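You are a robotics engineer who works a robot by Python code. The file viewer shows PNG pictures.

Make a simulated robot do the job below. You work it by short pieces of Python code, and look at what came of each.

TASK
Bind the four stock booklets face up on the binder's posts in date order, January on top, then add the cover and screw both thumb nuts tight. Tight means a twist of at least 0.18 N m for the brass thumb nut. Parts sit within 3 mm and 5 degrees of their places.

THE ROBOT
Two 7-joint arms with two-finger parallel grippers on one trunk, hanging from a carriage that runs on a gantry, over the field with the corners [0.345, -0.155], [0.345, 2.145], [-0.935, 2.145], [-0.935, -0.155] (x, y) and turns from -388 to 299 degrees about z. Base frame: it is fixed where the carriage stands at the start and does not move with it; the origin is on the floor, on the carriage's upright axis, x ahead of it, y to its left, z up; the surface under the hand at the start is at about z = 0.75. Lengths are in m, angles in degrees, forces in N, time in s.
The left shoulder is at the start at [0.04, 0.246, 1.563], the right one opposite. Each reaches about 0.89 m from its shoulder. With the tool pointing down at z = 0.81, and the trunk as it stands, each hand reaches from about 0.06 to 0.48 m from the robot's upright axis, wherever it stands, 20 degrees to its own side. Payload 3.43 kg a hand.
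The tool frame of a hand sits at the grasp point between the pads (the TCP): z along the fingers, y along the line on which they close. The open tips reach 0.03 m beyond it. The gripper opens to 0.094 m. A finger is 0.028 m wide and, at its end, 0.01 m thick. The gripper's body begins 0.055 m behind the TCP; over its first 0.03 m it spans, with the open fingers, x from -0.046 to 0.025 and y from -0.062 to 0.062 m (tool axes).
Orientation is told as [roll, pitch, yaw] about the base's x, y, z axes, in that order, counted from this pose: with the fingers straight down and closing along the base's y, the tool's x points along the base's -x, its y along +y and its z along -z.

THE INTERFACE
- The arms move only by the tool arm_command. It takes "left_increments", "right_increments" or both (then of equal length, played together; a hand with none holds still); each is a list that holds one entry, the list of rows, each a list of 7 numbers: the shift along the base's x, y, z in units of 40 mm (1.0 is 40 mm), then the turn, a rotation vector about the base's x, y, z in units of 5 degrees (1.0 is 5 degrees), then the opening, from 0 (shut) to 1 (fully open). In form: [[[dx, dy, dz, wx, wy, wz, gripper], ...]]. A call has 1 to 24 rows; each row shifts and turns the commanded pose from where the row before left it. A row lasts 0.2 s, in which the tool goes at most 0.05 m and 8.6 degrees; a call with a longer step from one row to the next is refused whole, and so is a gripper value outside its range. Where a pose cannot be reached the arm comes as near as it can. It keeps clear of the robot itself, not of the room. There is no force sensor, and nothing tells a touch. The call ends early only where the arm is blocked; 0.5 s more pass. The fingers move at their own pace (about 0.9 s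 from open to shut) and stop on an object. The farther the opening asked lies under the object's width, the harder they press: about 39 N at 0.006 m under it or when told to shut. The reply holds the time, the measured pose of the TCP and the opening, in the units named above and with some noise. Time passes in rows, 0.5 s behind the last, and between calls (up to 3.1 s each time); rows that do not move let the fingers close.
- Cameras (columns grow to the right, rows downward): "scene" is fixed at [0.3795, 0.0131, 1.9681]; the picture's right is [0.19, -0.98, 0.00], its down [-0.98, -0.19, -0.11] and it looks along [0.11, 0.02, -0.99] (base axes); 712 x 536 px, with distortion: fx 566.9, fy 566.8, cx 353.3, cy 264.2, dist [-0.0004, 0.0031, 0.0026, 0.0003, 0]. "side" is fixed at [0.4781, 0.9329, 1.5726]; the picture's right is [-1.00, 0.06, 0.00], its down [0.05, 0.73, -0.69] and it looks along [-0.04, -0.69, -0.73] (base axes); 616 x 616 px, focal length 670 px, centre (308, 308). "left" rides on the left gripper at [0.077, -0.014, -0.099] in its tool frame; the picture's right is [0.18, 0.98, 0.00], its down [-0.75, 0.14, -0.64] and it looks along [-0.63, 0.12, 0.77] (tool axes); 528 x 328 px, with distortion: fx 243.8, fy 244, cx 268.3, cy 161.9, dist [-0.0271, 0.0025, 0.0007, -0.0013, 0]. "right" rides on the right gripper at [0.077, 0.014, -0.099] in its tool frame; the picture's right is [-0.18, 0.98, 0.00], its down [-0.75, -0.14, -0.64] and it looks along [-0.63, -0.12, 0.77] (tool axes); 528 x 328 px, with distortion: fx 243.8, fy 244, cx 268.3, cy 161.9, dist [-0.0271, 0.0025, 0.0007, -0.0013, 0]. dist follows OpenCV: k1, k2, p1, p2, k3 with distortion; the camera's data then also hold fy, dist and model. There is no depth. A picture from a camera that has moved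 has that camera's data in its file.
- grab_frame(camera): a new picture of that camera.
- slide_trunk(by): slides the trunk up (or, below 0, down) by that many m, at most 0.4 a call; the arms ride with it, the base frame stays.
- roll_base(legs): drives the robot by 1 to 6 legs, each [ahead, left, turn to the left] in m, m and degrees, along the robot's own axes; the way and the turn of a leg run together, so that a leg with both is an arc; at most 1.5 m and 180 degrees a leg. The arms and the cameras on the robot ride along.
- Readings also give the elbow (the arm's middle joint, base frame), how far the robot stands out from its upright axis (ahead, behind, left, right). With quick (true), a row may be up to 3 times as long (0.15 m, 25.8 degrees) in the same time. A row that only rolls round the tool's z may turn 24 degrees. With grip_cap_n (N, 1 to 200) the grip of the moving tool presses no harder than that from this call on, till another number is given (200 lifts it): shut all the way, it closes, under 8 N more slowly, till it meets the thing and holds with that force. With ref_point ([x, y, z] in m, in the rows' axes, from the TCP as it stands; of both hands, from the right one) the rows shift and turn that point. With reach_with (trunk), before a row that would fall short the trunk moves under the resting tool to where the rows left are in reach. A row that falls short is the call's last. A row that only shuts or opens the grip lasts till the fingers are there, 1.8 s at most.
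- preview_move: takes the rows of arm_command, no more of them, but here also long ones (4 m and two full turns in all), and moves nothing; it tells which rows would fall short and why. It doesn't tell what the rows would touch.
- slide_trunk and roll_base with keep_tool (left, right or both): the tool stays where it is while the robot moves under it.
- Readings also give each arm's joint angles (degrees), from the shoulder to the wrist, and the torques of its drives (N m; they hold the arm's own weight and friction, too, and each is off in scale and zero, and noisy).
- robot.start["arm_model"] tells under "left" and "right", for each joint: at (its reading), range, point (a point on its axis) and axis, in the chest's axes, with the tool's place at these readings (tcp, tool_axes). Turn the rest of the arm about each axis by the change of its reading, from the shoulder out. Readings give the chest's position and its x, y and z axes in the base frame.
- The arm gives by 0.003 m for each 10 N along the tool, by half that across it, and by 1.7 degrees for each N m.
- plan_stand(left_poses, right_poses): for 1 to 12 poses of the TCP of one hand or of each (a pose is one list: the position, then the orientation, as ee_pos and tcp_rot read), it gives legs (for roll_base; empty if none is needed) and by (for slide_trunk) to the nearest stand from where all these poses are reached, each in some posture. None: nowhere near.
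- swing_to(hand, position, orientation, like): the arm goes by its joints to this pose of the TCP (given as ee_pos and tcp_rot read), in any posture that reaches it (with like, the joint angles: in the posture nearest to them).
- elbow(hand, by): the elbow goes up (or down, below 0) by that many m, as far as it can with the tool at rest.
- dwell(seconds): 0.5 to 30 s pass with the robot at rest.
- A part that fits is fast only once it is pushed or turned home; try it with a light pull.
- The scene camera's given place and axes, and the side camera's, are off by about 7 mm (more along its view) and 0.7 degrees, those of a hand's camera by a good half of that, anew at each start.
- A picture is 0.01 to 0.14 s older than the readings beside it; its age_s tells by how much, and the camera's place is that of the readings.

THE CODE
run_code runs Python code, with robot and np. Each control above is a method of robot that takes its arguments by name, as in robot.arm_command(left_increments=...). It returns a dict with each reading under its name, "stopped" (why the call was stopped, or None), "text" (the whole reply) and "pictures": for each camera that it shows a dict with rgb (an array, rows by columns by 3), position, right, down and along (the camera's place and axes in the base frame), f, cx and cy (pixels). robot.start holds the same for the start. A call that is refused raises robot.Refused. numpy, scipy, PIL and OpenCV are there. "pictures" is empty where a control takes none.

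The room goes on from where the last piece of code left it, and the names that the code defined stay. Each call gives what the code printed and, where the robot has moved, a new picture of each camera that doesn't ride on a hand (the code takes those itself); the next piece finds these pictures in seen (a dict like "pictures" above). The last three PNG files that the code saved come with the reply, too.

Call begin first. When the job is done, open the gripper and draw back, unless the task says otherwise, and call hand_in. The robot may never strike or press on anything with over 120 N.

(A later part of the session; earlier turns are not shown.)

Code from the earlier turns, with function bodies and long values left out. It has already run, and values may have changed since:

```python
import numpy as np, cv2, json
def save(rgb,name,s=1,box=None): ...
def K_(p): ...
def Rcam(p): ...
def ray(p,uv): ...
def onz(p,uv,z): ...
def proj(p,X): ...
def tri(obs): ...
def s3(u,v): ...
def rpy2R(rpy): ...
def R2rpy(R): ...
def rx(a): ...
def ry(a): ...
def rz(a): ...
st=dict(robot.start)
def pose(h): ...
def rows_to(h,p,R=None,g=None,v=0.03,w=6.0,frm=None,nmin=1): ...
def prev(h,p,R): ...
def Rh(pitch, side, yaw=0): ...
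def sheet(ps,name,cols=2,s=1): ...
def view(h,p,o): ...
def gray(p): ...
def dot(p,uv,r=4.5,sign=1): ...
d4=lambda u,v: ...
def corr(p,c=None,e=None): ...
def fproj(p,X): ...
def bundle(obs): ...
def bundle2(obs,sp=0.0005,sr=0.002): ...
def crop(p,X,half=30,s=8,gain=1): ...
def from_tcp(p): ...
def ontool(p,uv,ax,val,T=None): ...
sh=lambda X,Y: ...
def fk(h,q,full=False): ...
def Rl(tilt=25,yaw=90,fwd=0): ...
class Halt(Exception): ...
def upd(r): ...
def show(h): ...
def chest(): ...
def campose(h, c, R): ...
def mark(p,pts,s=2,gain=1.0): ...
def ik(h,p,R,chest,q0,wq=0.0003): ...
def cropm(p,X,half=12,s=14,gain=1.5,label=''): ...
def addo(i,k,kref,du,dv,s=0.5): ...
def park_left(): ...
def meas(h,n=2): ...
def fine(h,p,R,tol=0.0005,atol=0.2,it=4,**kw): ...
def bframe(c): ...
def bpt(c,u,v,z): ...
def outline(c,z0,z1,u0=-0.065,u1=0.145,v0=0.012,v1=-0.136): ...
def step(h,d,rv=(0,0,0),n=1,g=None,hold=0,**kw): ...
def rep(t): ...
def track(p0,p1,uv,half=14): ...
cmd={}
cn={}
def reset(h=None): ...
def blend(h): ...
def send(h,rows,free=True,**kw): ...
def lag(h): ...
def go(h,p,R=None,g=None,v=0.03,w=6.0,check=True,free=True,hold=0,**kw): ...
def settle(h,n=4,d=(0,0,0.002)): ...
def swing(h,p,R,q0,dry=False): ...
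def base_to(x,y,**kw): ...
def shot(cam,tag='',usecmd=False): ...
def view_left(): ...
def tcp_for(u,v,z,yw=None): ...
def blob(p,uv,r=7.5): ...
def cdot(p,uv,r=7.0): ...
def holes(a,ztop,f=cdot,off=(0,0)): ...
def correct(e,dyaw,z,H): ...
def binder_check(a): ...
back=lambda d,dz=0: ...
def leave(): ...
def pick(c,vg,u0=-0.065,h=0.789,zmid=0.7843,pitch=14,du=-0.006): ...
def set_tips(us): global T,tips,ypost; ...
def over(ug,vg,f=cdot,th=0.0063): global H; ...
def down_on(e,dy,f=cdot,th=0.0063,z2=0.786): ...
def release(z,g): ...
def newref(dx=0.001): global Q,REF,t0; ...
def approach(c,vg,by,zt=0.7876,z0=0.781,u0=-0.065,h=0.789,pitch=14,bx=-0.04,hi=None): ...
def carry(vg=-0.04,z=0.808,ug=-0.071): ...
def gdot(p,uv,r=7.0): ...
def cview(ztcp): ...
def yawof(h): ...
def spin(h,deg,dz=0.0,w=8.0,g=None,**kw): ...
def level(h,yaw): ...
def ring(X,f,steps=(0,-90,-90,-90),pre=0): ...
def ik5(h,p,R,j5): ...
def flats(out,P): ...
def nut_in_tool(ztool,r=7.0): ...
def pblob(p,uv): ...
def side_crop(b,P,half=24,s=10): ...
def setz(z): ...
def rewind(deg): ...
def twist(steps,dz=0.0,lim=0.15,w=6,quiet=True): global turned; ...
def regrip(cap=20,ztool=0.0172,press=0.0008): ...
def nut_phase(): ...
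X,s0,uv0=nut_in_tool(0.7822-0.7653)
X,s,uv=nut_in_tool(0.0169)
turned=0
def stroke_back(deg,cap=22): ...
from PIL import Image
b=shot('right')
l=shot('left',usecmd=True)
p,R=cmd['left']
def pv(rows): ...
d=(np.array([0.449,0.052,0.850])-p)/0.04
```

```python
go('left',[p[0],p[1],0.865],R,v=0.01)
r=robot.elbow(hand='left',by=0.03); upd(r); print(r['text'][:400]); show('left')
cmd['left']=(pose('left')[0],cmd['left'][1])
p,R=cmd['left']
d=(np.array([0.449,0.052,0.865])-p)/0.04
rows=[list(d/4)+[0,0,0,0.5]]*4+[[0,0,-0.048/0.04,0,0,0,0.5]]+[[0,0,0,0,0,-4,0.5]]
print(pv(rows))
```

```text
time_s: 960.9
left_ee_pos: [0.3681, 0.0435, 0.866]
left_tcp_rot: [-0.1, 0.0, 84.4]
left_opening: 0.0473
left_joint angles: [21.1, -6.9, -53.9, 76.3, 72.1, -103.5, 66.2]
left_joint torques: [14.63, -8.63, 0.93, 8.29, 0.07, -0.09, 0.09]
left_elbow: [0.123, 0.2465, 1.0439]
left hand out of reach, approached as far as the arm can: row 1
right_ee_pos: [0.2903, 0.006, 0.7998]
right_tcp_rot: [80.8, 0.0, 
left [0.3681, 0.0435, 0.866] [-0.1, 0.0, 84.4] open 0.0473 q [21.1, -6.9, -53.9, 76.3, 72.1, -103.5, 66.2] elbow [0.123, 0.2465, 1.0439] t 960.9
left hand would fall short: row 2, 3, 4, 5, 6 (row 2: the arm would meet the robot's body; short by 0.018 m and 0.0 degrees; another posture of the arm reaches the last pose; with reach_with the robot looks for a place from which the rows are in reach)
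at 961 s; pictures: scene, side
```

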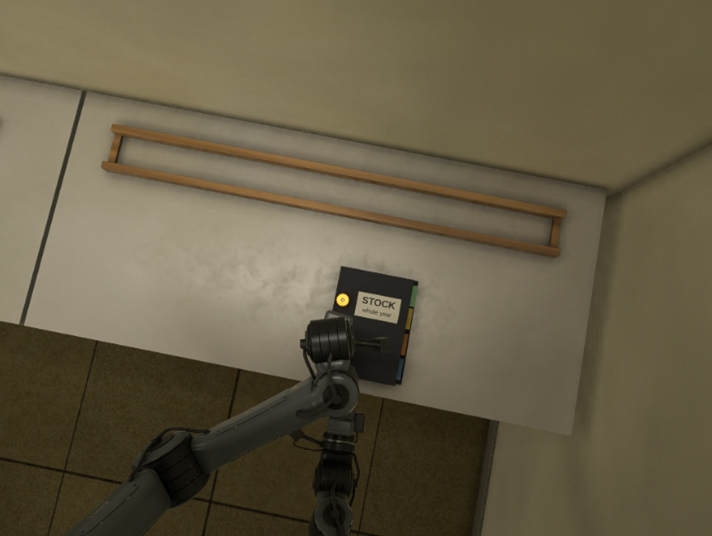

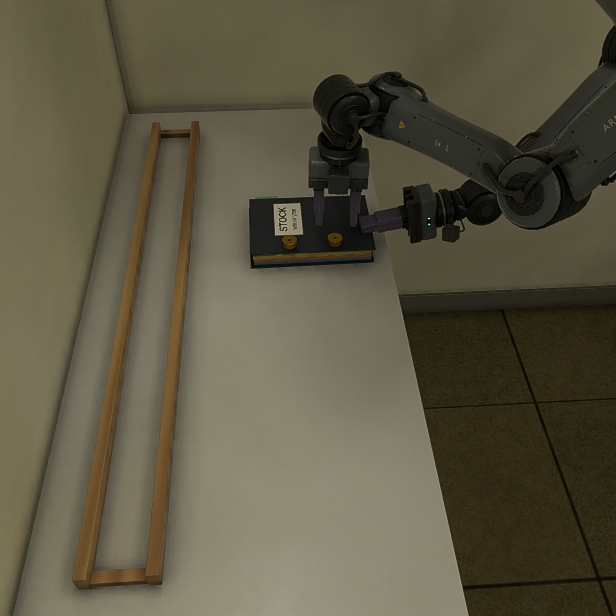

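```python
p,R=cmd['left']
def pathrows(pts,spins=None,p0=None,nn=3):
    rows=[]; a=np.array(p if p0 is None else p0)
    for i,q in enumerate(pts):
        q=np.array(q); d=(q-a)/0.04/nn; s=0 if spins is None else spins[i]
        rows+=[list(d)+[0,0,s/5/nn,0.5]]*nn; a=q
    return rows
for pts,sp in [([(0.37,0.27,0.865),(0.46,0.27,0.865),(0.449,0.052,0.865),(0.449,0.052,0.817)],[15,0,0,0]),
            ([(0.46,0.27,0.865),(0.449,0.052,0.865),(0.449,0.052,0.817)],[15,0,0]),
            ([(0.37,0.15,0.865),(0.45,0.15,0.865),(0.449,0.052,0.865),(0.449,0.052,0.817)],[15,0,0,0]),
            ([(0.37,0.35,0.865),(0.46,0.35,0.865),(0.449,0.052,0.865),(0.449,0.052,0.817)],[0,0,0,0]),
            ([(0.37,0.27,0.865),(0.46,0.27,0.865),(0.449,0.052,0.865),(0.449,0.052,0.817)],[-85,0,0,0]),
            ([(0.37,0.27,0.865),(0.46,0.27,0.865),(0.449,0.052,0.865),(0.449,0.052,0.817)],[-175,0,0,0])]:
    print(pts,sp,pv(pathrows(pts,sp)))
print({k:v for k,v in st.items() if k not in('text','pictures')})
```

```text
[(0.37, 0.27, 0.865), (0.46, 0.27, 0.865), (0.449, 0.052, 0.865), (0.449, 0.052, 0.817)] [15, 0, 0, 0] left hand would fall short: row 9 (row 9: the arm would meet the robot's body; short by 0.018 m and 0.0 degrees; another posture of the arm reaches the last pose; with reach_with the robot looks for a place from which the rows are in reach)
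[(0.46, 0.27, 0.865), (0.449, 0.052, 0.865), (0.449, 0.052, 0.817)] [15, 0, 0] left hand would fall short: row 6 (row 6: the arm would meet the robot's body; short by 0.02 m and 0.0 degrees; another posture of the arm reaches the last pose; with reach_with the robot looks for a place from which the rows are in reach)
[(0.37, 0.15, 0.865), (0.45, 0.15, 0.865), (0.449, 0.052, 0.865), (0.449, 0.052, 0.817)] [15, 0, 0, 0] left hand would fall short: row 9 (row 9: the arm would meet the robot's body; short by 0.019 m and 0.0 degrees; another posture of the arm reaches the last pose; with reach_with the robot looks for a place from which the rows are in reach)
[(0.37, 0.35, 0.865), (0.46, 0.35, 0.865), (0.449, 0.052, 0.865), (0.449, 0.052, 0.817)] [0, 0, 0, 0] left hand would fall short: row 9 (row 9: the arm would meet the robot's body; short by 0.038 m and 0.0 degrees; another posture of the arm reaches the last pose; with reach_with the robot looks for a place from which the rows are in reach)
[(0.37, 0.27, 0.865), (0.46, 0.27, 0.865), (0.449, 0.052, 0.865), (0.449, 0.052, 0.817)] [-85, 0, 0, 0] every row is in reach
[(0.37, 0.27, 0.865), (0.46, 0.27, 0.865), (0.449, 0.052, 0.865), (0.449, 0.052, 0.817)] [-175, 0, 0, 0] left hand would fall short: row 2, 3, 4, 5, 6, 7, 8, 9, 10, 11 (row 2: the arm would meet the robot's body; short by 0.011 m and 8.0 degrees; another posture of the arm reaches the last pose; with reach_with the robot looks for a place from which the rows are 
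{'stopped': None, 'time_s': 960.9, 'left_ee_pos': [0.3681, 0.0435, 0.866], 'left_tcp_rot': [-0.1, 0.0, 84.4], 'left_opening': 0.0473, 'left_joint angles': [21.1, -6.9, -53.9, 76.3, 72.1, -103.5, 66.2], 'left_joint torques': [14.63, -8.63, 0.93, 8.29, 0.07, -0.09, 0.09], 'left_elbow': [0.123, 0.2465, 1.0439], 'right_ee_pos': [0.2903, 0.006, 0.7998], 'right_tcp_rot': [80.8, 0.0, -86.4], 'right_opening': 0.0003, 'right_joint angles': [-30.3, -7.3, -21.6, 83.4, 15.5, 26.7, 82.1], 'right_joint torques': [-1.59, -6.67, -1.58, 4.55, 0.45, -0.35, 0.07], 'right_elbow': [-0.1574, -0.1223, 1.049], 'trunk travel left (down, up)': [-0.503, 0.278], 'robot x, y, heading': [-0.0533, 0.0704, -0.3], 'stands out': [0.472, 0.183, 0.31, 0.31], 'chest position': [-0.0539, 0.0693, 1.3511], 'chest axes': [[1.0, -0.0032, 0.0002], [0.0032, 1.0, 0.0], [-0.0002, 0.0, 1.0]], 'arm_model': {'left': {'at': [-3.52, -0.96, 20.5, 103.33, 1.98, -99.7, -22.47], 'range': [[-66.0, 170.0], [-23.0, 147.0], [-147.0, 147.0], [2.0, 144.0], [-84.0, 84.0], [-115.0, 115.0], [-172.0, 172.0]], 'point': [[0.04, 0.1732, 0.0], [0.04, 0.2462, 0.0], [0.0338, 0.2445, -0.1014], [0.0484, 0.2514, -0.3401], [0.3147, 0.351, -0.3232], [0.3859, 0.3804, -0.3101], [0.3859, 0.3804, -0.3651]], 'axis': [[0.0, -1.0, 0.0], [0.9981, 0.0, -0.0615], [0.0614, 0.0168, 0.998], [0.3505, -0.9365, -0.0058], [-0.1557, -0.0644, 0.9857], [0.3821, -0.9241, 0.0], [0.0, 0.0, 1.0]], 'slides': [False, False, False, False, False, False, False], 'tcp': [0.3859, 0.3804, -0.5001], 'tool_axes': [[-1.0, 0.0001, 0.0], [0.0001, 1.0, 0.0], [0.0, 0.0, -1.0]]}, 'right': {'at': [13.1, -4.8, -24.3, 70.46, -10.78, -84.26, 35.45], 'range': [[-66.0, 170.0], [-23.0, 147.0], [-147.0, 147.0], [2.0, 144.0], [-84.0, 84.0], [-115.0, 115.0], [-172.0, 172.0]], 'point': [[0.04, -0.1732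, 0.0], [0.04, -0.2462, 0.0], [0.063, -0.2377, -0.0986], [0.1441, -0.205, -0.3213], [0.3976, -0.0895, -0.3802], [0.461, -0.0444, -0.388], [0.461, -0.0445, -0.443]], 'axis': [[0.0, -1.0, 0.0], [-0.974, 0.0, -0.2267], [0.2259, 0.0837, -0.9705], [0.418, -0.9082, 0.019], [-0.0813, -0.0582, -0.995], [0.5799, -0.8147, 0.0003], [0.0001, -0.0003, -1.0]], 'slides': [False, False, False, False, False, False, False], 'tcp': [0.461, -0.0445, -0.578], 'tool_axes': [[-1.0, 0.0001, -0.0001], [0.0001, 1.0, -0.0003], [0.0001, -0.0003, -1.0]]}}, "right joints allow a turn about the tool's z of": [10.0, -300.0], 'right hand out of reach, approached as far as the arm can': "row 1 (row 1: the arm would meet the robot's body; short by 0.009 m and 5.0 degrees)", 'left hand out of reach, approached as far as the arm can': 'row 1', "left joints allow a turn about the tool's z of": [180.0, -110.0], 'stopped in row 5 (right hand)': 'the arm was blocked; the commanded pose is now the measured one', 'stopped in row 4 (right hand)': 'the arm was blocked; the commanded pose is now the measured one', 'stopped in leg 1': 'the robot was blocked; the commanded pose is now the measured one'}
at 961 s; pictures: scene, side
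```

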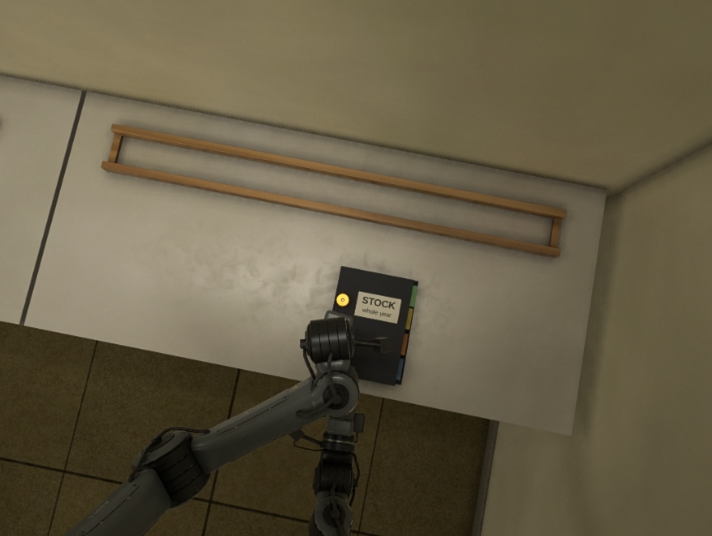

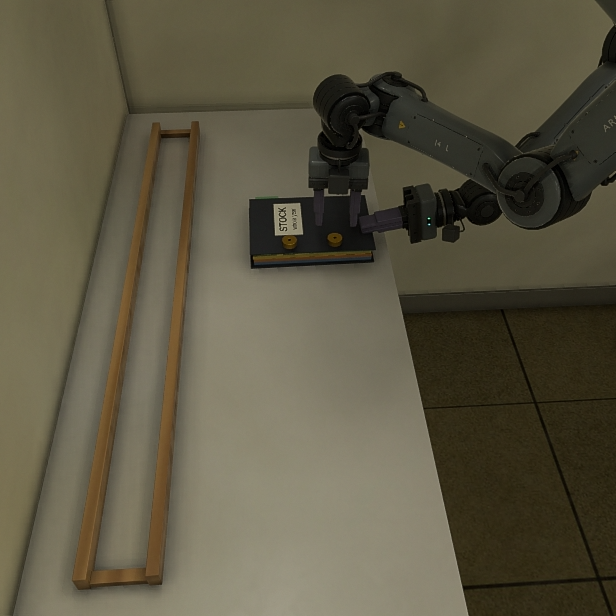

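```python
R0=rpy2R([0,0,0]) if True else None
print(np.round(R0,2))
go('left',[0.37,0.27,0.865],R0,v=0.02,w=6); show('left')
go('left',[0.46,0.27,0.865],R0,v=0.02); show('left')
p,R=cmd['left']
for z in (0.865,0.85,0.842):
    print(z,pv(pathrows([(0.46,0.27,z),(0.449,0.052,z),(0.449,0.052,0.817),(0.449,0.052,0.817)],[0,0,0,-20],nn=4)))
```

```text
[[-1.  0.  0.]
 [ 0.  1.  0.]
 [ 0.  0. -1.]]
left [0.3701, 0.2708, 0.8646] [-0.3, 0.2, 0.1] open 0.0473 q [-0.9, 0.1, -6.3, 102.8, 1.5, -101.9, 5.1] elbow [0.0117, 0.3128, 1.0093] t 965.1
left [0.4587, 0.2713, 0.8659] [-0.3, 0.2, 0.2] open 0.0473 q [14.2, -1.3, -5.1, 84.7, 1.3, -99.1, 4.3] elbow [0.1004, 0.3026, 1.0261] t 966.7
0.865 every row is in reach
0.85 every row is in reach
0.842 every row is in reach
at 967 s; pictures: scene, side
```

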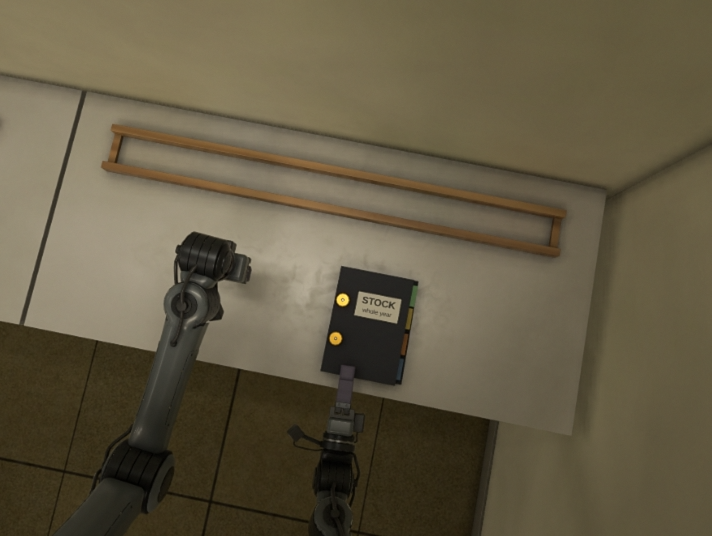

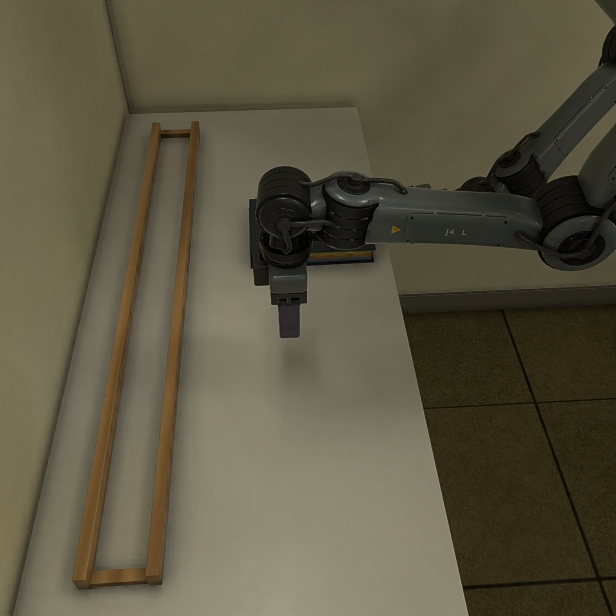

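```python
go('left',[0.449,0.052,0.855],R0,v=0.02); show('left')
settle('left',4,(0,0,0.002))
go('left',[0.449,0.052,0.835],R0,v=0.005)
upd(robot.dwell(seconds=0.5))
X,s,uv=nut_in_tool(0.0169+0.835-0.8166)
show('left'); print(lag('left'))
Image.fromarray(s['rgb']).resize((1056,656),Image.LANCZOS).save('b.png')
```

```text
left [0.4497, 0.053, 0.8554] [-0.2, 0.1, 0.3] open 0.0473 q [22.2, -11.7, -23.9, 68.2, -15.4, -93.2, 42.2] elbow [0.1367, 0.2337, 1.0565] t 970.1
nut in tool mm [-0.01 -6.92 35.3 ] [255.05 125.26]
left [0.45, 0.0524, 0.8346] [0.1, 0.1, 0.4] open 0.0473 q [22.9, -11.2, -25.1, 64.3, -14.6, -89.9, 42.4] elbow [0.1411, 0.2368, 1.0586] t 974.6
(array([ 0.9,  0.4, -0.3]), array([0.1, 0.1, 0.4]))
at 975 s; pictures: scene, side, b.png
```

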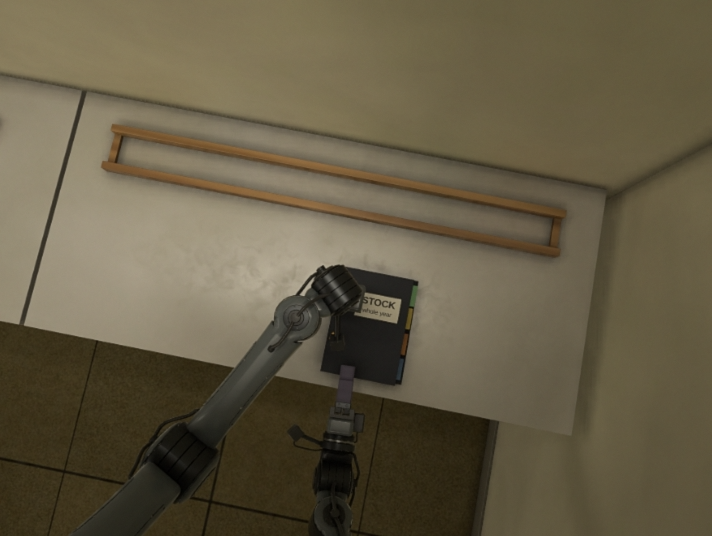

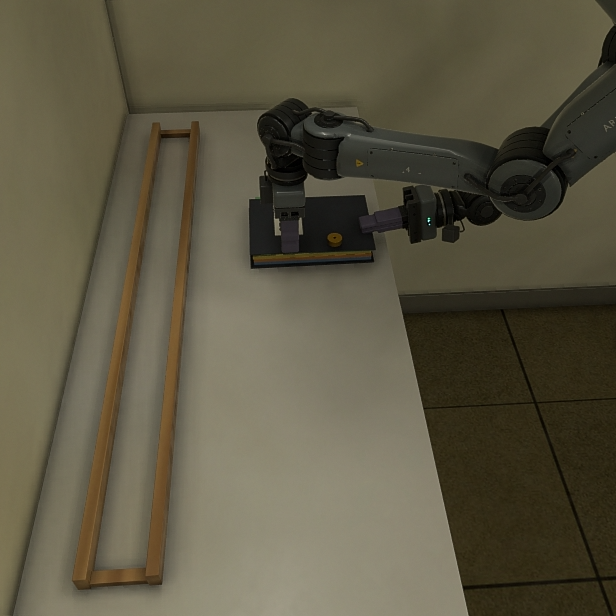

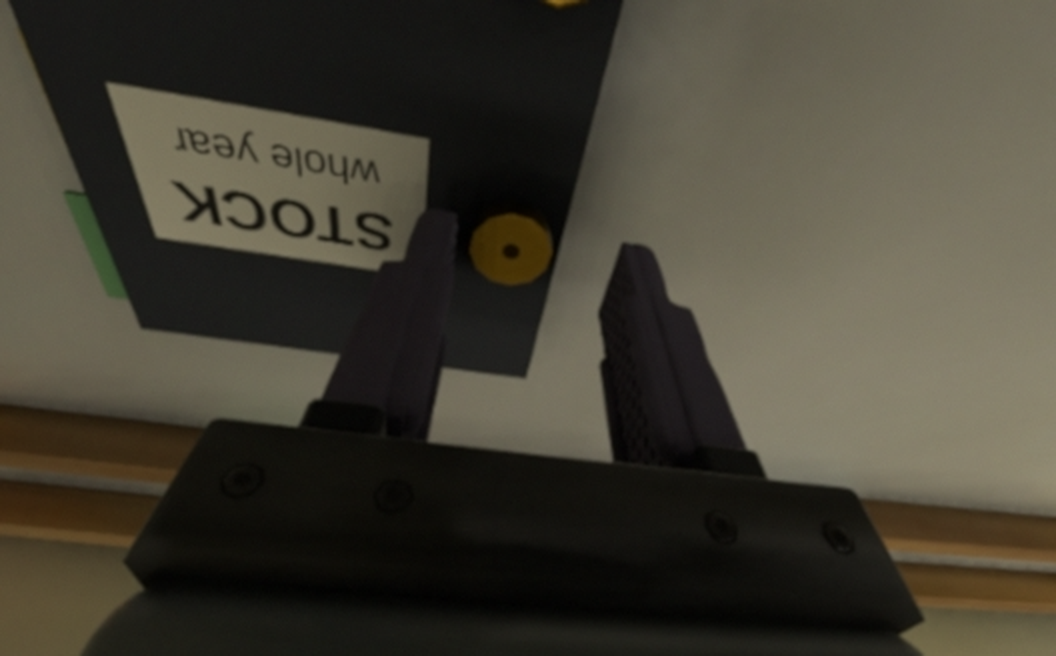

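```python
p,R=cmd['left']; d=R@[X[0],X[1],0]
go('left',p+d,R,v=0.004,check=False); p,R=cmd['left']
go('left',[p[0],p[1],0.822],R,v=0.003,check=False)
go('left',[p[0],p[1],0.8172],R,v=0.002,check=False); upd(robot.dwell(seconds=0.5))
X,s,uv=nut_in_tool(0.0169+0.8172-0.8166); show('left'); print(lag('left'))
assert np.hypot(X[0],X[1])<0.003
p,R=cmd['left']; d=R@[X[0]*0.5,X[1],0]
go('left',p+d+[0,0,0.002],R,free=False,check=False); go('left',p+d,R,free=False,check=False)
X,s,uv=nut_in_tool(0.0169+0.8172-0.8166)
step('left',(0,0,0),g=0.0,hold=3,grip_cap_n=200); print('grip',st['left_opening'],lag('left'),st['left_joint torques'])
turned_near=turned; turned=0
r=twist([1]*8,dz=0,lim=0.30,quiet=False)
for i in range(3):
    upd(robot.dwell(seconds=0.5)); print(st['left_joint torques'], st['left_opening'], lag('left'))
```

```text
nut in tool mm [-0.77  0.34 17.5 ] [266.07 144.5 ]
left [0.4491, 0.0467, 0.8168] [0.2, 0.1, -0.2] open 0.0473 q [23.9, -11.5, -26.5, 59.9, -13.8, -86.4, 42.4] elbow [0.1459, 0.2339, 1.0617] t 977.9
(array([-0.1,  1.5, -0.3]), array([ 0.1,  0.1, -0.2]))
nut in tool mm [-0.89  0.38 17.5 ] [266.09 144.67]
grip 0.0234 (array([ 0.2,  1.6, -1.1]), array([-0.1, -0.1, -0.2])) [15.77, -7.65, -0.6, 8.65, -0.02, -0.17, 0.05]
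torque rose
turned 1 T7 -0.59 -0.52 z 0.8160 open 0.0234 yawlag 0.6
[23.7, -11.5, -26.3, 60.2, -13.9, -86.2, 42.2] (array([ 0.2,  1.6, -1.1]), array([-0.2, -0.1,  0.6]))
[16.26, -8.75, -1.31, 9.36, -0.41, -0.27, -0.32] 0.0234 (array([ 0.2,  1.6, -1.1]), array([-0.2, -0.1,  0.6]))
[16.37, -8.52, -1.22, 9.63, -0.49, -0.29, -0.4] 0.0234 (array([ 0.2,  1.6, -1.1]), array([-0.1, -0.1,  0.5]))
[16.29, -8.88, -0.36, 9.22, -0.56, -0.31, -0.58] 0.0234 (array([ 0.2,  1.6, -1.1]), array([-0.2, -0.1,  0.5]))
at 983 s; pictures: scene, side
```

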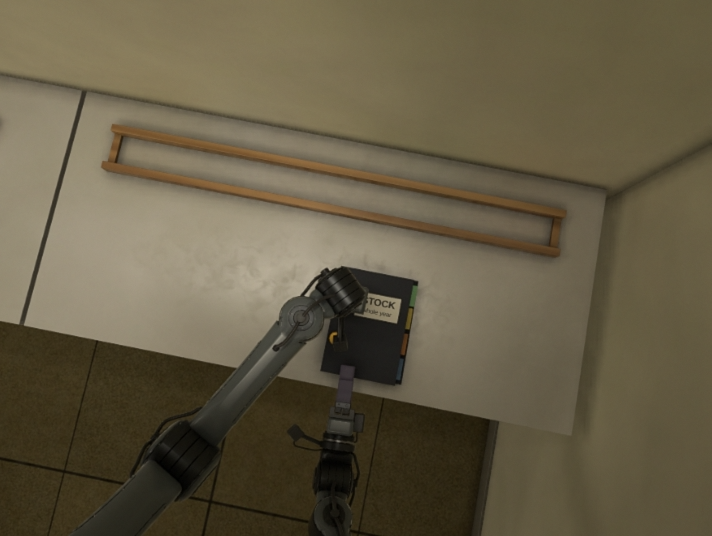

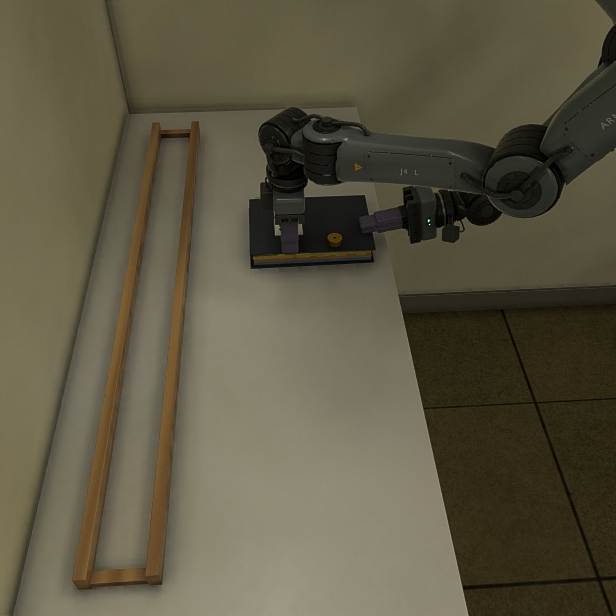

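```python
spin('left',0.5); upd(robot.dwell(seconds=0.5)); print(st['left_joint torques'],lag('left'))
step('left',(0,0,0),g=0.5,hold=2)
cmd['left']=(pose('left')[0],cmd['left'][1]); cn['left']=1
p,R=cmd['left']
go('left',[p[0],p[1],0.858],R,v=0.01); show('left')
go('left',[0.42,0.27,0.865],R,v=0.02); show('left')
show('right'); print(cmd['right'][0], lag('right'))
```

```text
[17.93, -8.13, -0.39, 9.37, 0.13, 0.09, 0.08] (array([ 0.2,  1.6, -1.1]), array([-0.2, -0.1,  0.1]))
left [0.4491, 0.0464, 0.8592] [-0.1, -0.1, -0.4] open 0.047 q [23.6, -12.1, -22.3, 66.5, -27.5, -93.1, 52.4] elbow [0.147, 0.232, 1.0607] t 987.0
left [0.4194, 0.2689, 0.8642] [-0.1, -0.1, -0.4] open 0.047 q [9.6, -7.1, 8.4, 90.5, -42.6, -102.2, 34.5] elbow [0.0712, 0.2755, 1.0226] t 989.9
right [0.2913, 0.0075, 0.7981] [80.8, 0.0, -86.6] open 0.0003 q [-30.2, -7.4, -21.6, 83.2, 15.6, 26.8, 82.0] elbow [-0.1574, -0.1225, 1.0479] t 989.9
[0.2896 0.006  0.7955] (array([1.7, 1.5, 2.6]), array([ 0. , -0.8, -0.2]))
at 990 s; pictures: scene, side
```

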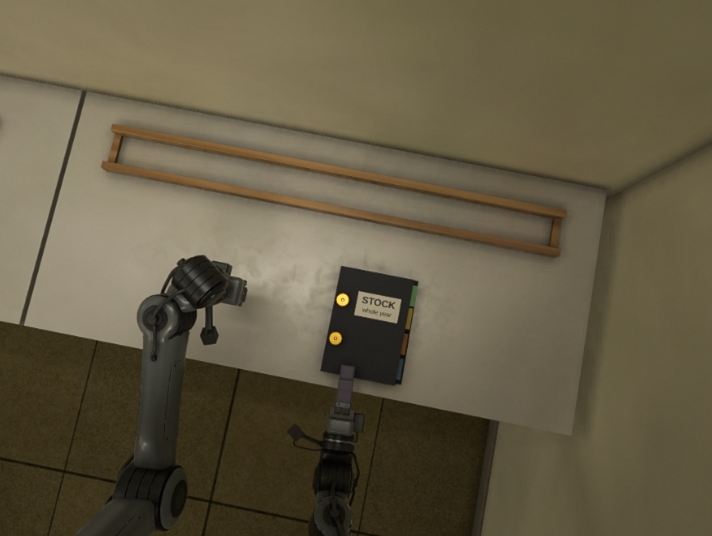

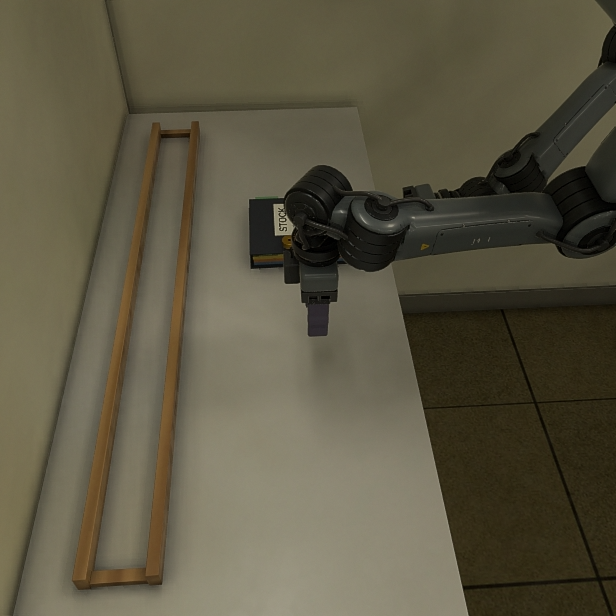

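```python
p,R=cmd['right']
go('right',[p[0],p[1],0.803],R,v=0.002,free=False); upd(robot.dwell(seconds=0.5))
b1=shot('right')
go('right',[p[0],p[1],0.815],R,v=0.004); show('right')
go('right',[p[0]-0.05,p[1],0.815],R,v=0.01); show('right')
b2=shot('right')
Image.fromarray(b1['rgb']).crop((140,0,340,140)).rotate(90,expand=True).resize((840,1200),Image.LANCZOS).save('a.png')
Image.fromarray(b2['rgb']).resize((1056,656),Image.LANCZOS).save('b.png')
```

```text
right [0.2891, 0.0066, 0.8138] [80.4, 0.1, -86.3] open 0.0003 q [-32.1, -7.0, -22.2, 87.9, 15.7, 23.7, 80.9] elbow [-0.1682, -0.1244, 1.0521] t 992.5
right [0.2392, 0.0062, 0.8142] [80.4, 0.1, -86.3] open 0.0003 q [-38.6, -6.0, -23.4, 90.3, 16.0, 27.9, 80.5] elbow [-0.2025, -0.1293, 1.0693] t 994.0
at 994 s; pictures: scene, side, a.png, b.png
```

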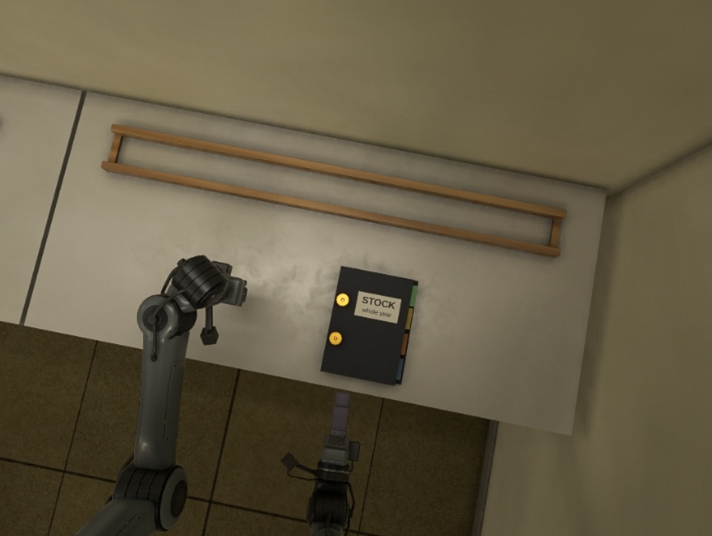

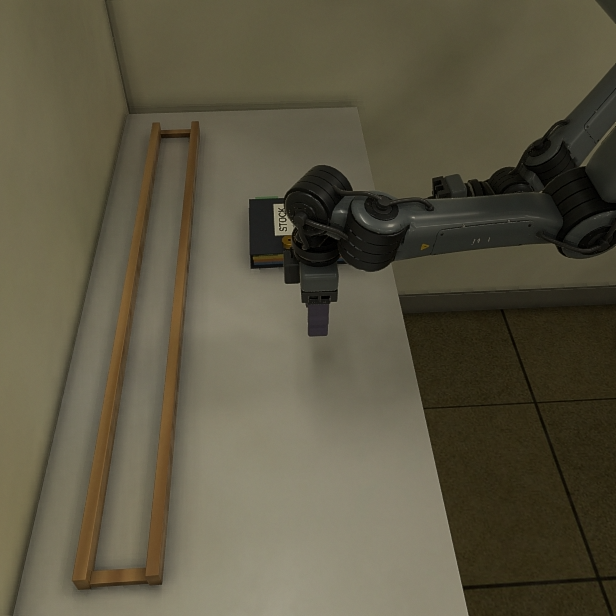

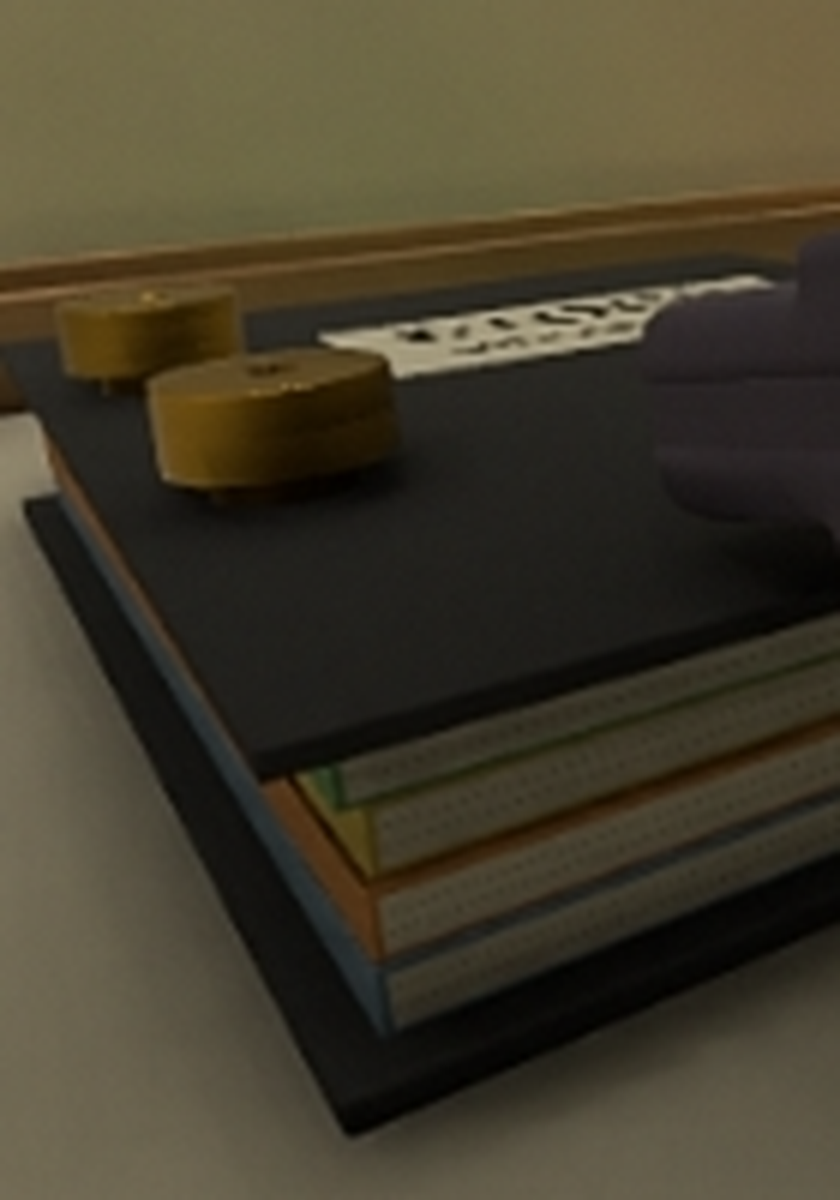

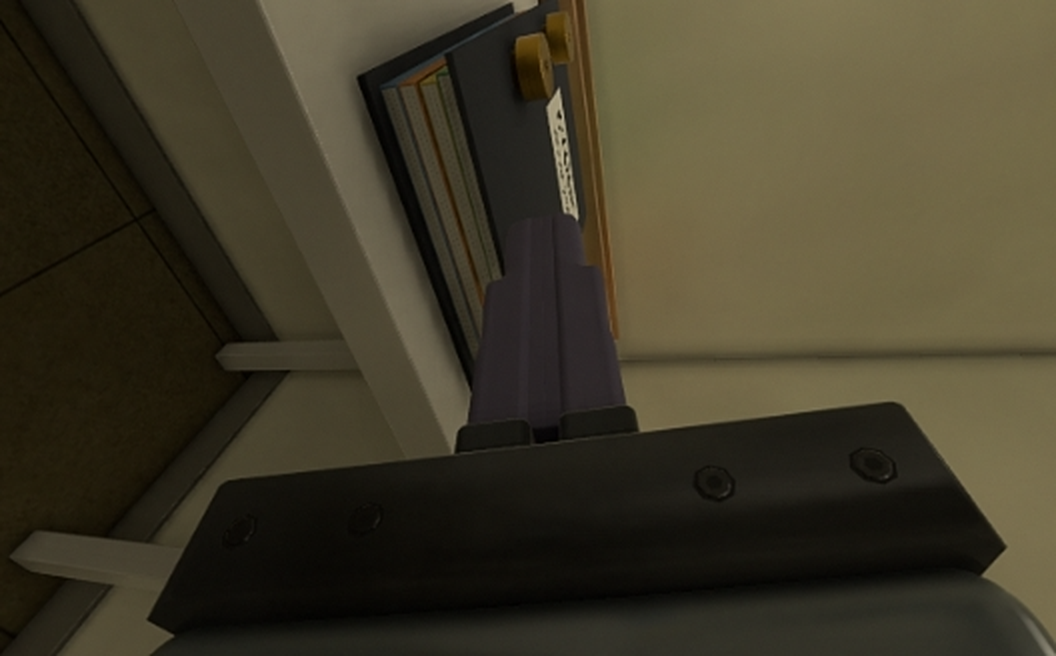

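```python
p,R=cmd['right']
go('right',[p[0],p[1],0.90],R,v=0.015); show('right')
step('right',(0,0,0),g=1.0,hold=2)
p,R=cmd['left']
go('left',[0.33,0.42,0.90],R,v=0.02,g=1.0); show('left')
sd=shot('side'); sc=shot('scene')
Image.fromarray(sd['rgb']).crop((235,185,390,280)).resize((1240,760),Image.LANCZOS).save('a.png')
Image.fromarray(sc['rgb']).crop((305,255,435,395)).resize((1040,1120),Image.LANCZOS).save('b.png')
s0=robot.start['pictures']['scene']['rgb']
Image.fromarray(s0).crop((305,255,435,395)).resize((1040,1120),Image.LANCZOS).save('c.png')
```

```text
right [0.2394, 0.005, 0.8999] [80.1, -0.1, -86.4] open 0.0003 q [-46.3, -4.3, -27.2, 108.8, 16.5, 18.0, 74.8] elbow [-0.2382, -0.14, 1.0995] t 995.5
Traceback (most recent call last):
  File "code115", line 5, in <module>
    go('left',[0.33,0.42,0.90],R,v=0.02,g=1.0); show('left')
    ~~^^^^^^^^^^^^^^^^^^^^^^^^^^^^^^^^^^^^^^^^
  File "code32", line 31, in go
    if 'every row is in reach' not in t: raise Halt('preview: '+t)
                                         ^^^^^^^^^^^^^^^^^^^^^^^^^
Halt: preview: left hand would fall short: row 1 (row 1: the arm would meet the robot's body; short by 0.115 m and 0.0 degrees; another posture of the arm reaches the last pose; with reach_with the robot looks for a place from which the rows are in reach)
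at 997 s; pictures: scene, side
```

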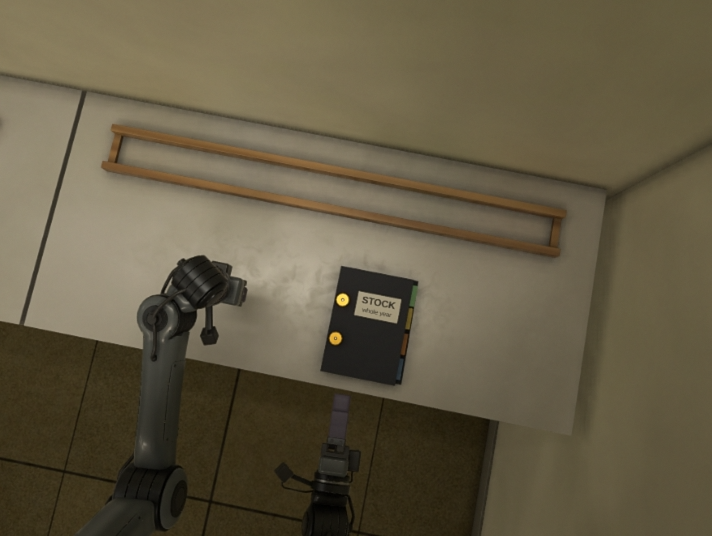

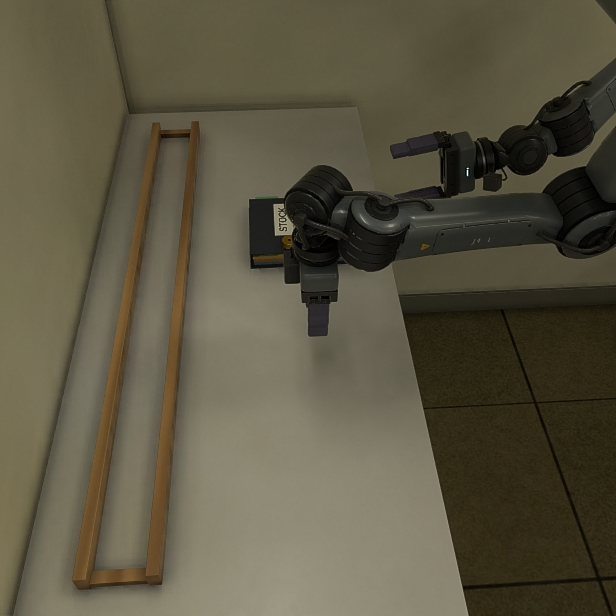

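```python
p,R=cmd['left']
step('left',(0,0,0),g=1.0,hold=2)
for tgt,sp in [((0.41,0.10,0.85),-90),((0.41,0.12,0.85),-80),((0.41,0.10,0.85),-100)]:
    rows=pathrows([p,tgt],[sp,0],p0=p,nn=4)
    for r_ in rows: r_[6]=1.0
    print(tgt,sp,pv(rows))
```

```text
(0.41, 0.1, 0.85) -90 left hand would fall short: row 2, 3, 4, 5, 6, 7, 8 (row 2: the arm would meet the robot's body; short by 0.0 m and 23.0 degrees; another posture of the arm reaches the last pose; with reach_with the robot looks for a place from which the rows are in reach)
(0.41, 0.12, 0.85) -80 left hand would fall short: row 2, 3, 4, 5, 6, 7, 8 (row 2: the arm would meet the robot's body; short by 0.0 m and 18.0 degrees; another posture of the arm reaches the last pose; with reach_with the robot looks for a place from which the rows are in reach)
(0.41, 0.1, 0.85) -100 left hand would fall short: row 1, 2, 3, 4, 5, 6, 7, 8 (row 1: the arm would meet the robot's body; short by 0.0 m and 3.0 degrees; another posture of the arm reaches the last pose; with reach_with the robot looks for a place from which the rows are in reach)
at 999 s; pictures: scene, side
```

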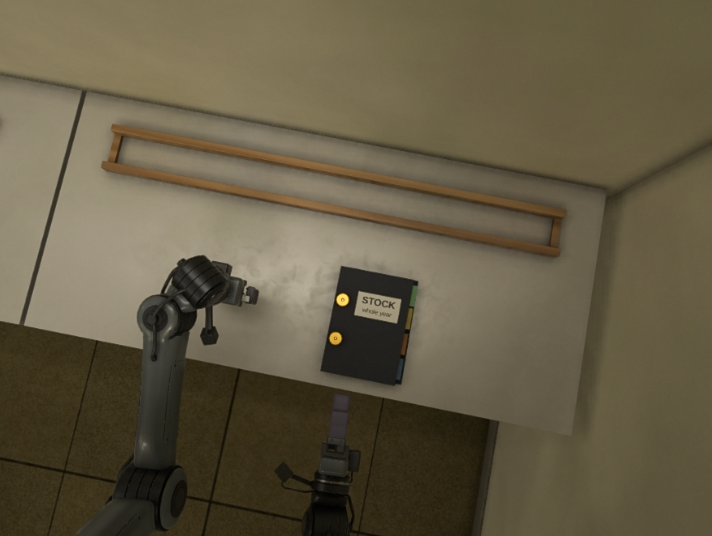

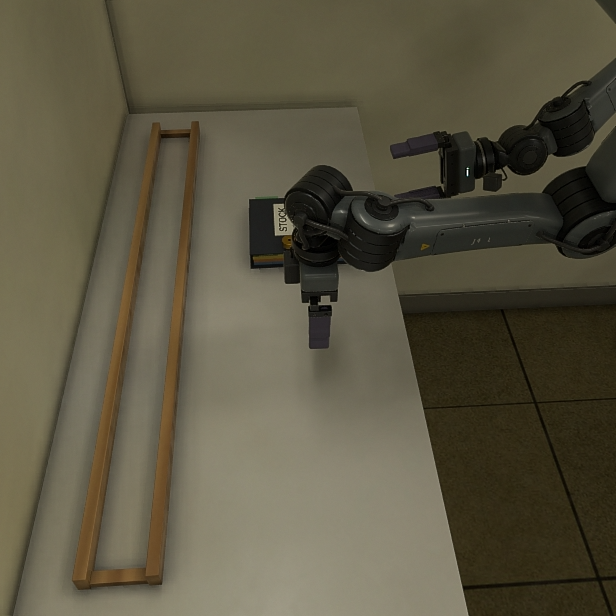

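```python
p,R=cmd['left']
ok=None
for tgt,sp in [((0.42,0.11,0.84),-90),((0.44,0.11,0.84),-90),((0.44,0.11,0.83),-90),((0.46,0.12,0.83),-90)]:
    rows=pathrows([tgt,tgt],[0,sp],p0=p,nn=5)
    for r_ in rows: r_[6]=1.0
    t=pv(rows); print(tgt,sp,t)
    if ok is None and 'every row' in t: ok=tgt
if ok:
    go('left',ok,R,v=0.015); show('left')
    go('left',ok,rpy2R([0,0,-90]),w=6); show('left')
    upd(robot.dwell(seconds=0.5))
    l=shot('left',usecmd=True)
    Image.fromarray(l['rgb']).resize((1584,984),Image.LANCZOS).save('a.png')
```

```text
(0.42, 0.11, 0.84) -90 every row is in reach
(0.44, 0.11, 0.84) -90 every row is in reach
(0.44, 0.11, 0.83) -90 every row is in reach
(0.46, 0.12, 0.83) -90 every row is in reach
left [0.4179, 0.1102, 0.8398] [0.1, 0.0, -0.5] open 0.0941 q [14.7, -7.4, -17.1, 78.0, -32.5, -95.1, 50.5] elbow [0.0995, 0.2628, 1.0345] t 1001.3
left [0.4191, 0.1095, 0.839] [0.3, 0.1, -90.3] open 0.0941 q [22.0, -8.0, -12.3, 68.0, -72.4, -92.8, -3.5] elbow [0.141, 0.2581, 1.0525] t 1004.6
at 1005 s; pictures: scene, side, a.png
```

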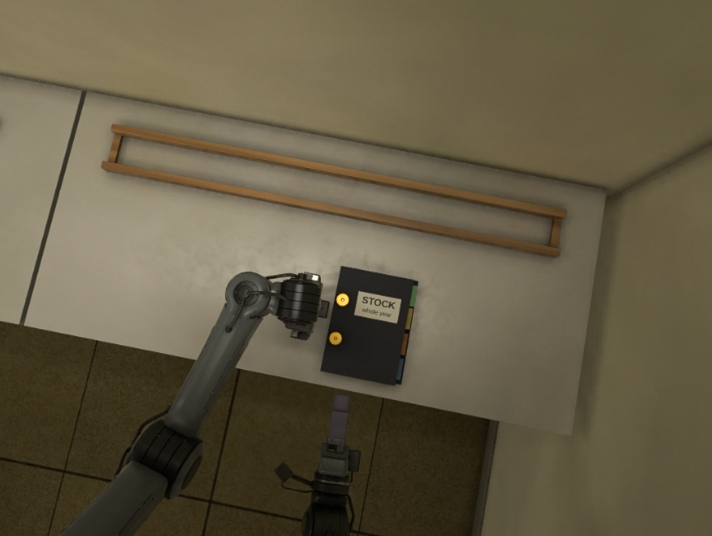

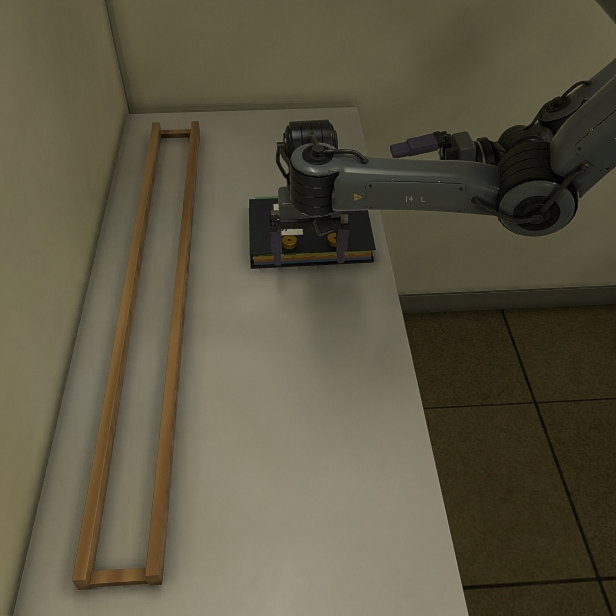

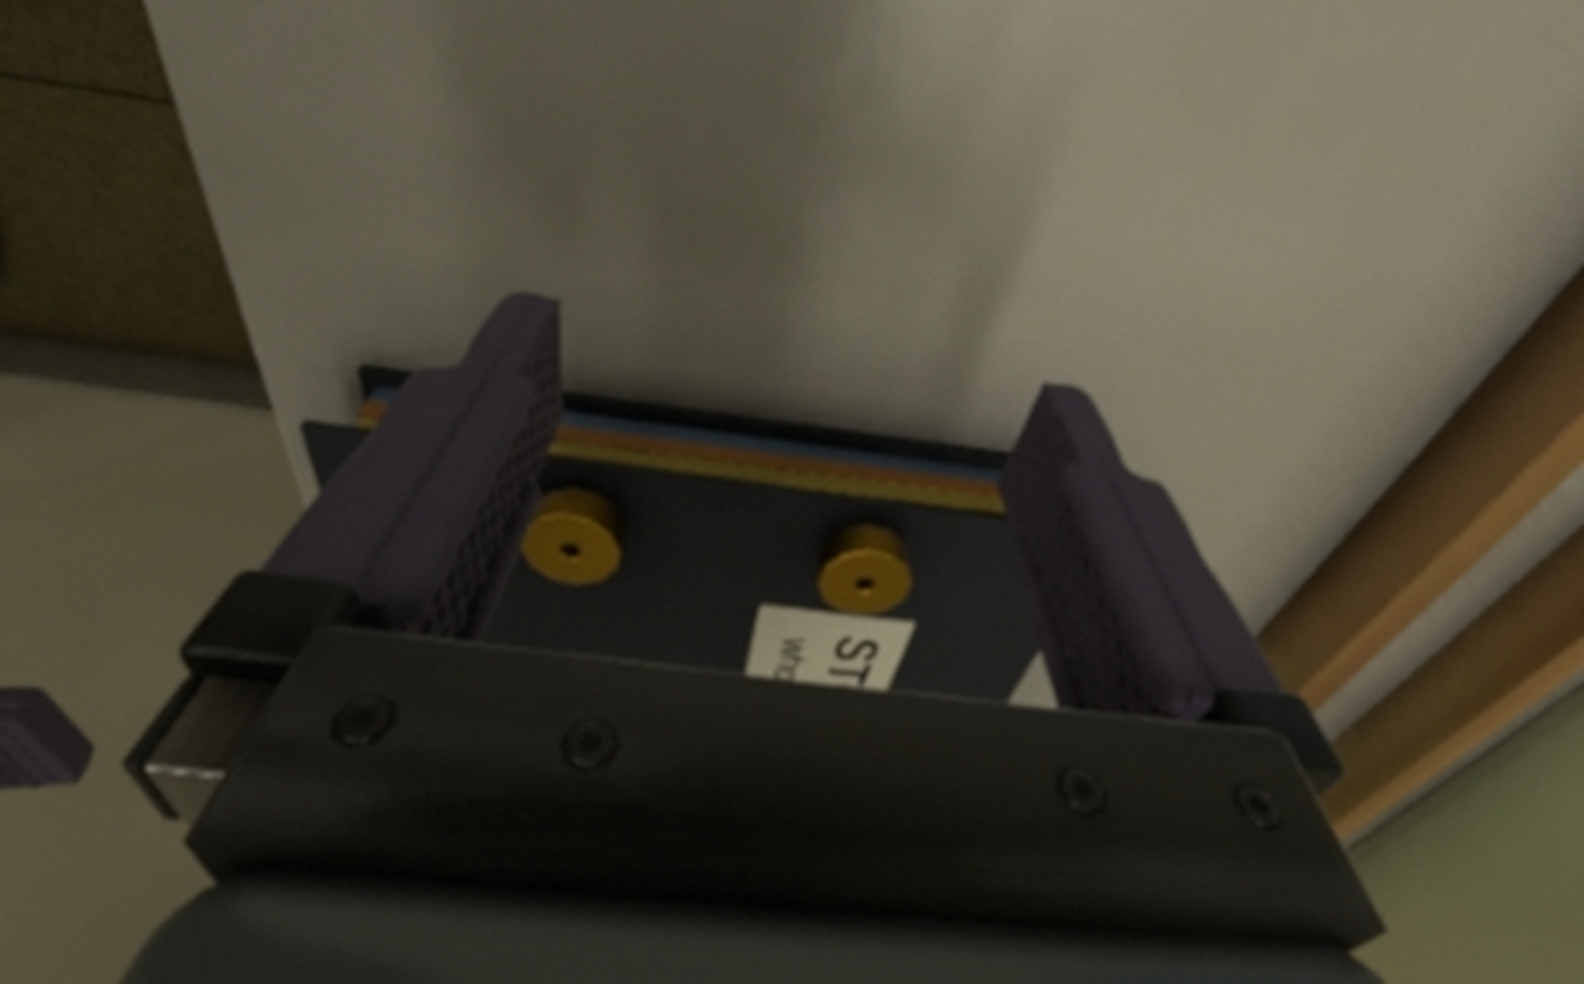

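```python
p,R=cmd['left']
go('left',p,rpy2R([0,0,10]),w=6); show('left')
p,R=cmd['left']
done=False
for pts,sp in [([(0.42,0.27,0.86),(0.36,0.48,0.88)],[40,0]),([(0.42,0.27,0.86),(0.42,0.48,0.88)],[40,0]),([(0.42,0.27,0.86),(0.42,0.45,0.86)],[60,0]),([(0.42,0.27,0.86),(0.42,0.45,0.86)],[0,0])]:
    rows=pathrows(pts,sp,p0=p,nn=6)
    for r_ in rows: r_[6]=1.0
    t=pv(rows); print(pts,sp,t)
    if 'every row' in t:
        Rn=rpy2R([0,0,10+sp[0]])
        go('left',pts[0],Rn,v=0.02); go('left',pts[1],Rn,v=0.02); done=True; break
show('left'); show('right')
upd(robot.dwell(seconds=2))
sd=shot('side'); sc=shot('scene')
Image.fromarray(sd['rgb']).crop((235,185,390,280)).resize((1240,760),Image.LANCZOS).save('a.png')
s0=robot.start['pictures']['scene']['rgb']
Image.fromarray(np.hstack([s0[255:395,305:435],sc['rgb'][255:395,305:435]])).resize((1560,840),Image.LANCZOS).save('b.png')
Image.fromarray(s0).save('c.png')
```

```text
left [0.4192, 0.1105, 0.8409] [0.0, 0.2, 9.7] open 0.0941 q [14.0, -7.1, -18.8, 79.0, -23.6, -95.2, 53.4] elbow [0.097, 0.2635, 1.0328] t 1008.9
[(0.42, 0.27, 0.86), (0.36, 0.48, 0.88)] [40, 0] every row is in reach
left [0.3594, 0.4802, 0.8791] [0.0, 0.3, 49.8] open 0.0941 q [5.2, -2.1, 30.8, 100.1, -17.8, -104.4, 36.8] elbow [0.0447, 0.3184, 1.0158] t 1013.9
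right [0.2395, 0.0051, 0.8999] [80.2, -0.2, -86.3] open 0.0941 q [-46.3, -4.3, -27.2, 108.8, 16.5, 18.0, 74.7] elbow [-0.2385, -0.1364, 1.0991] t 1013.9
at 1016 s; pictures: scene, side, a.png, b.png, c.png
```

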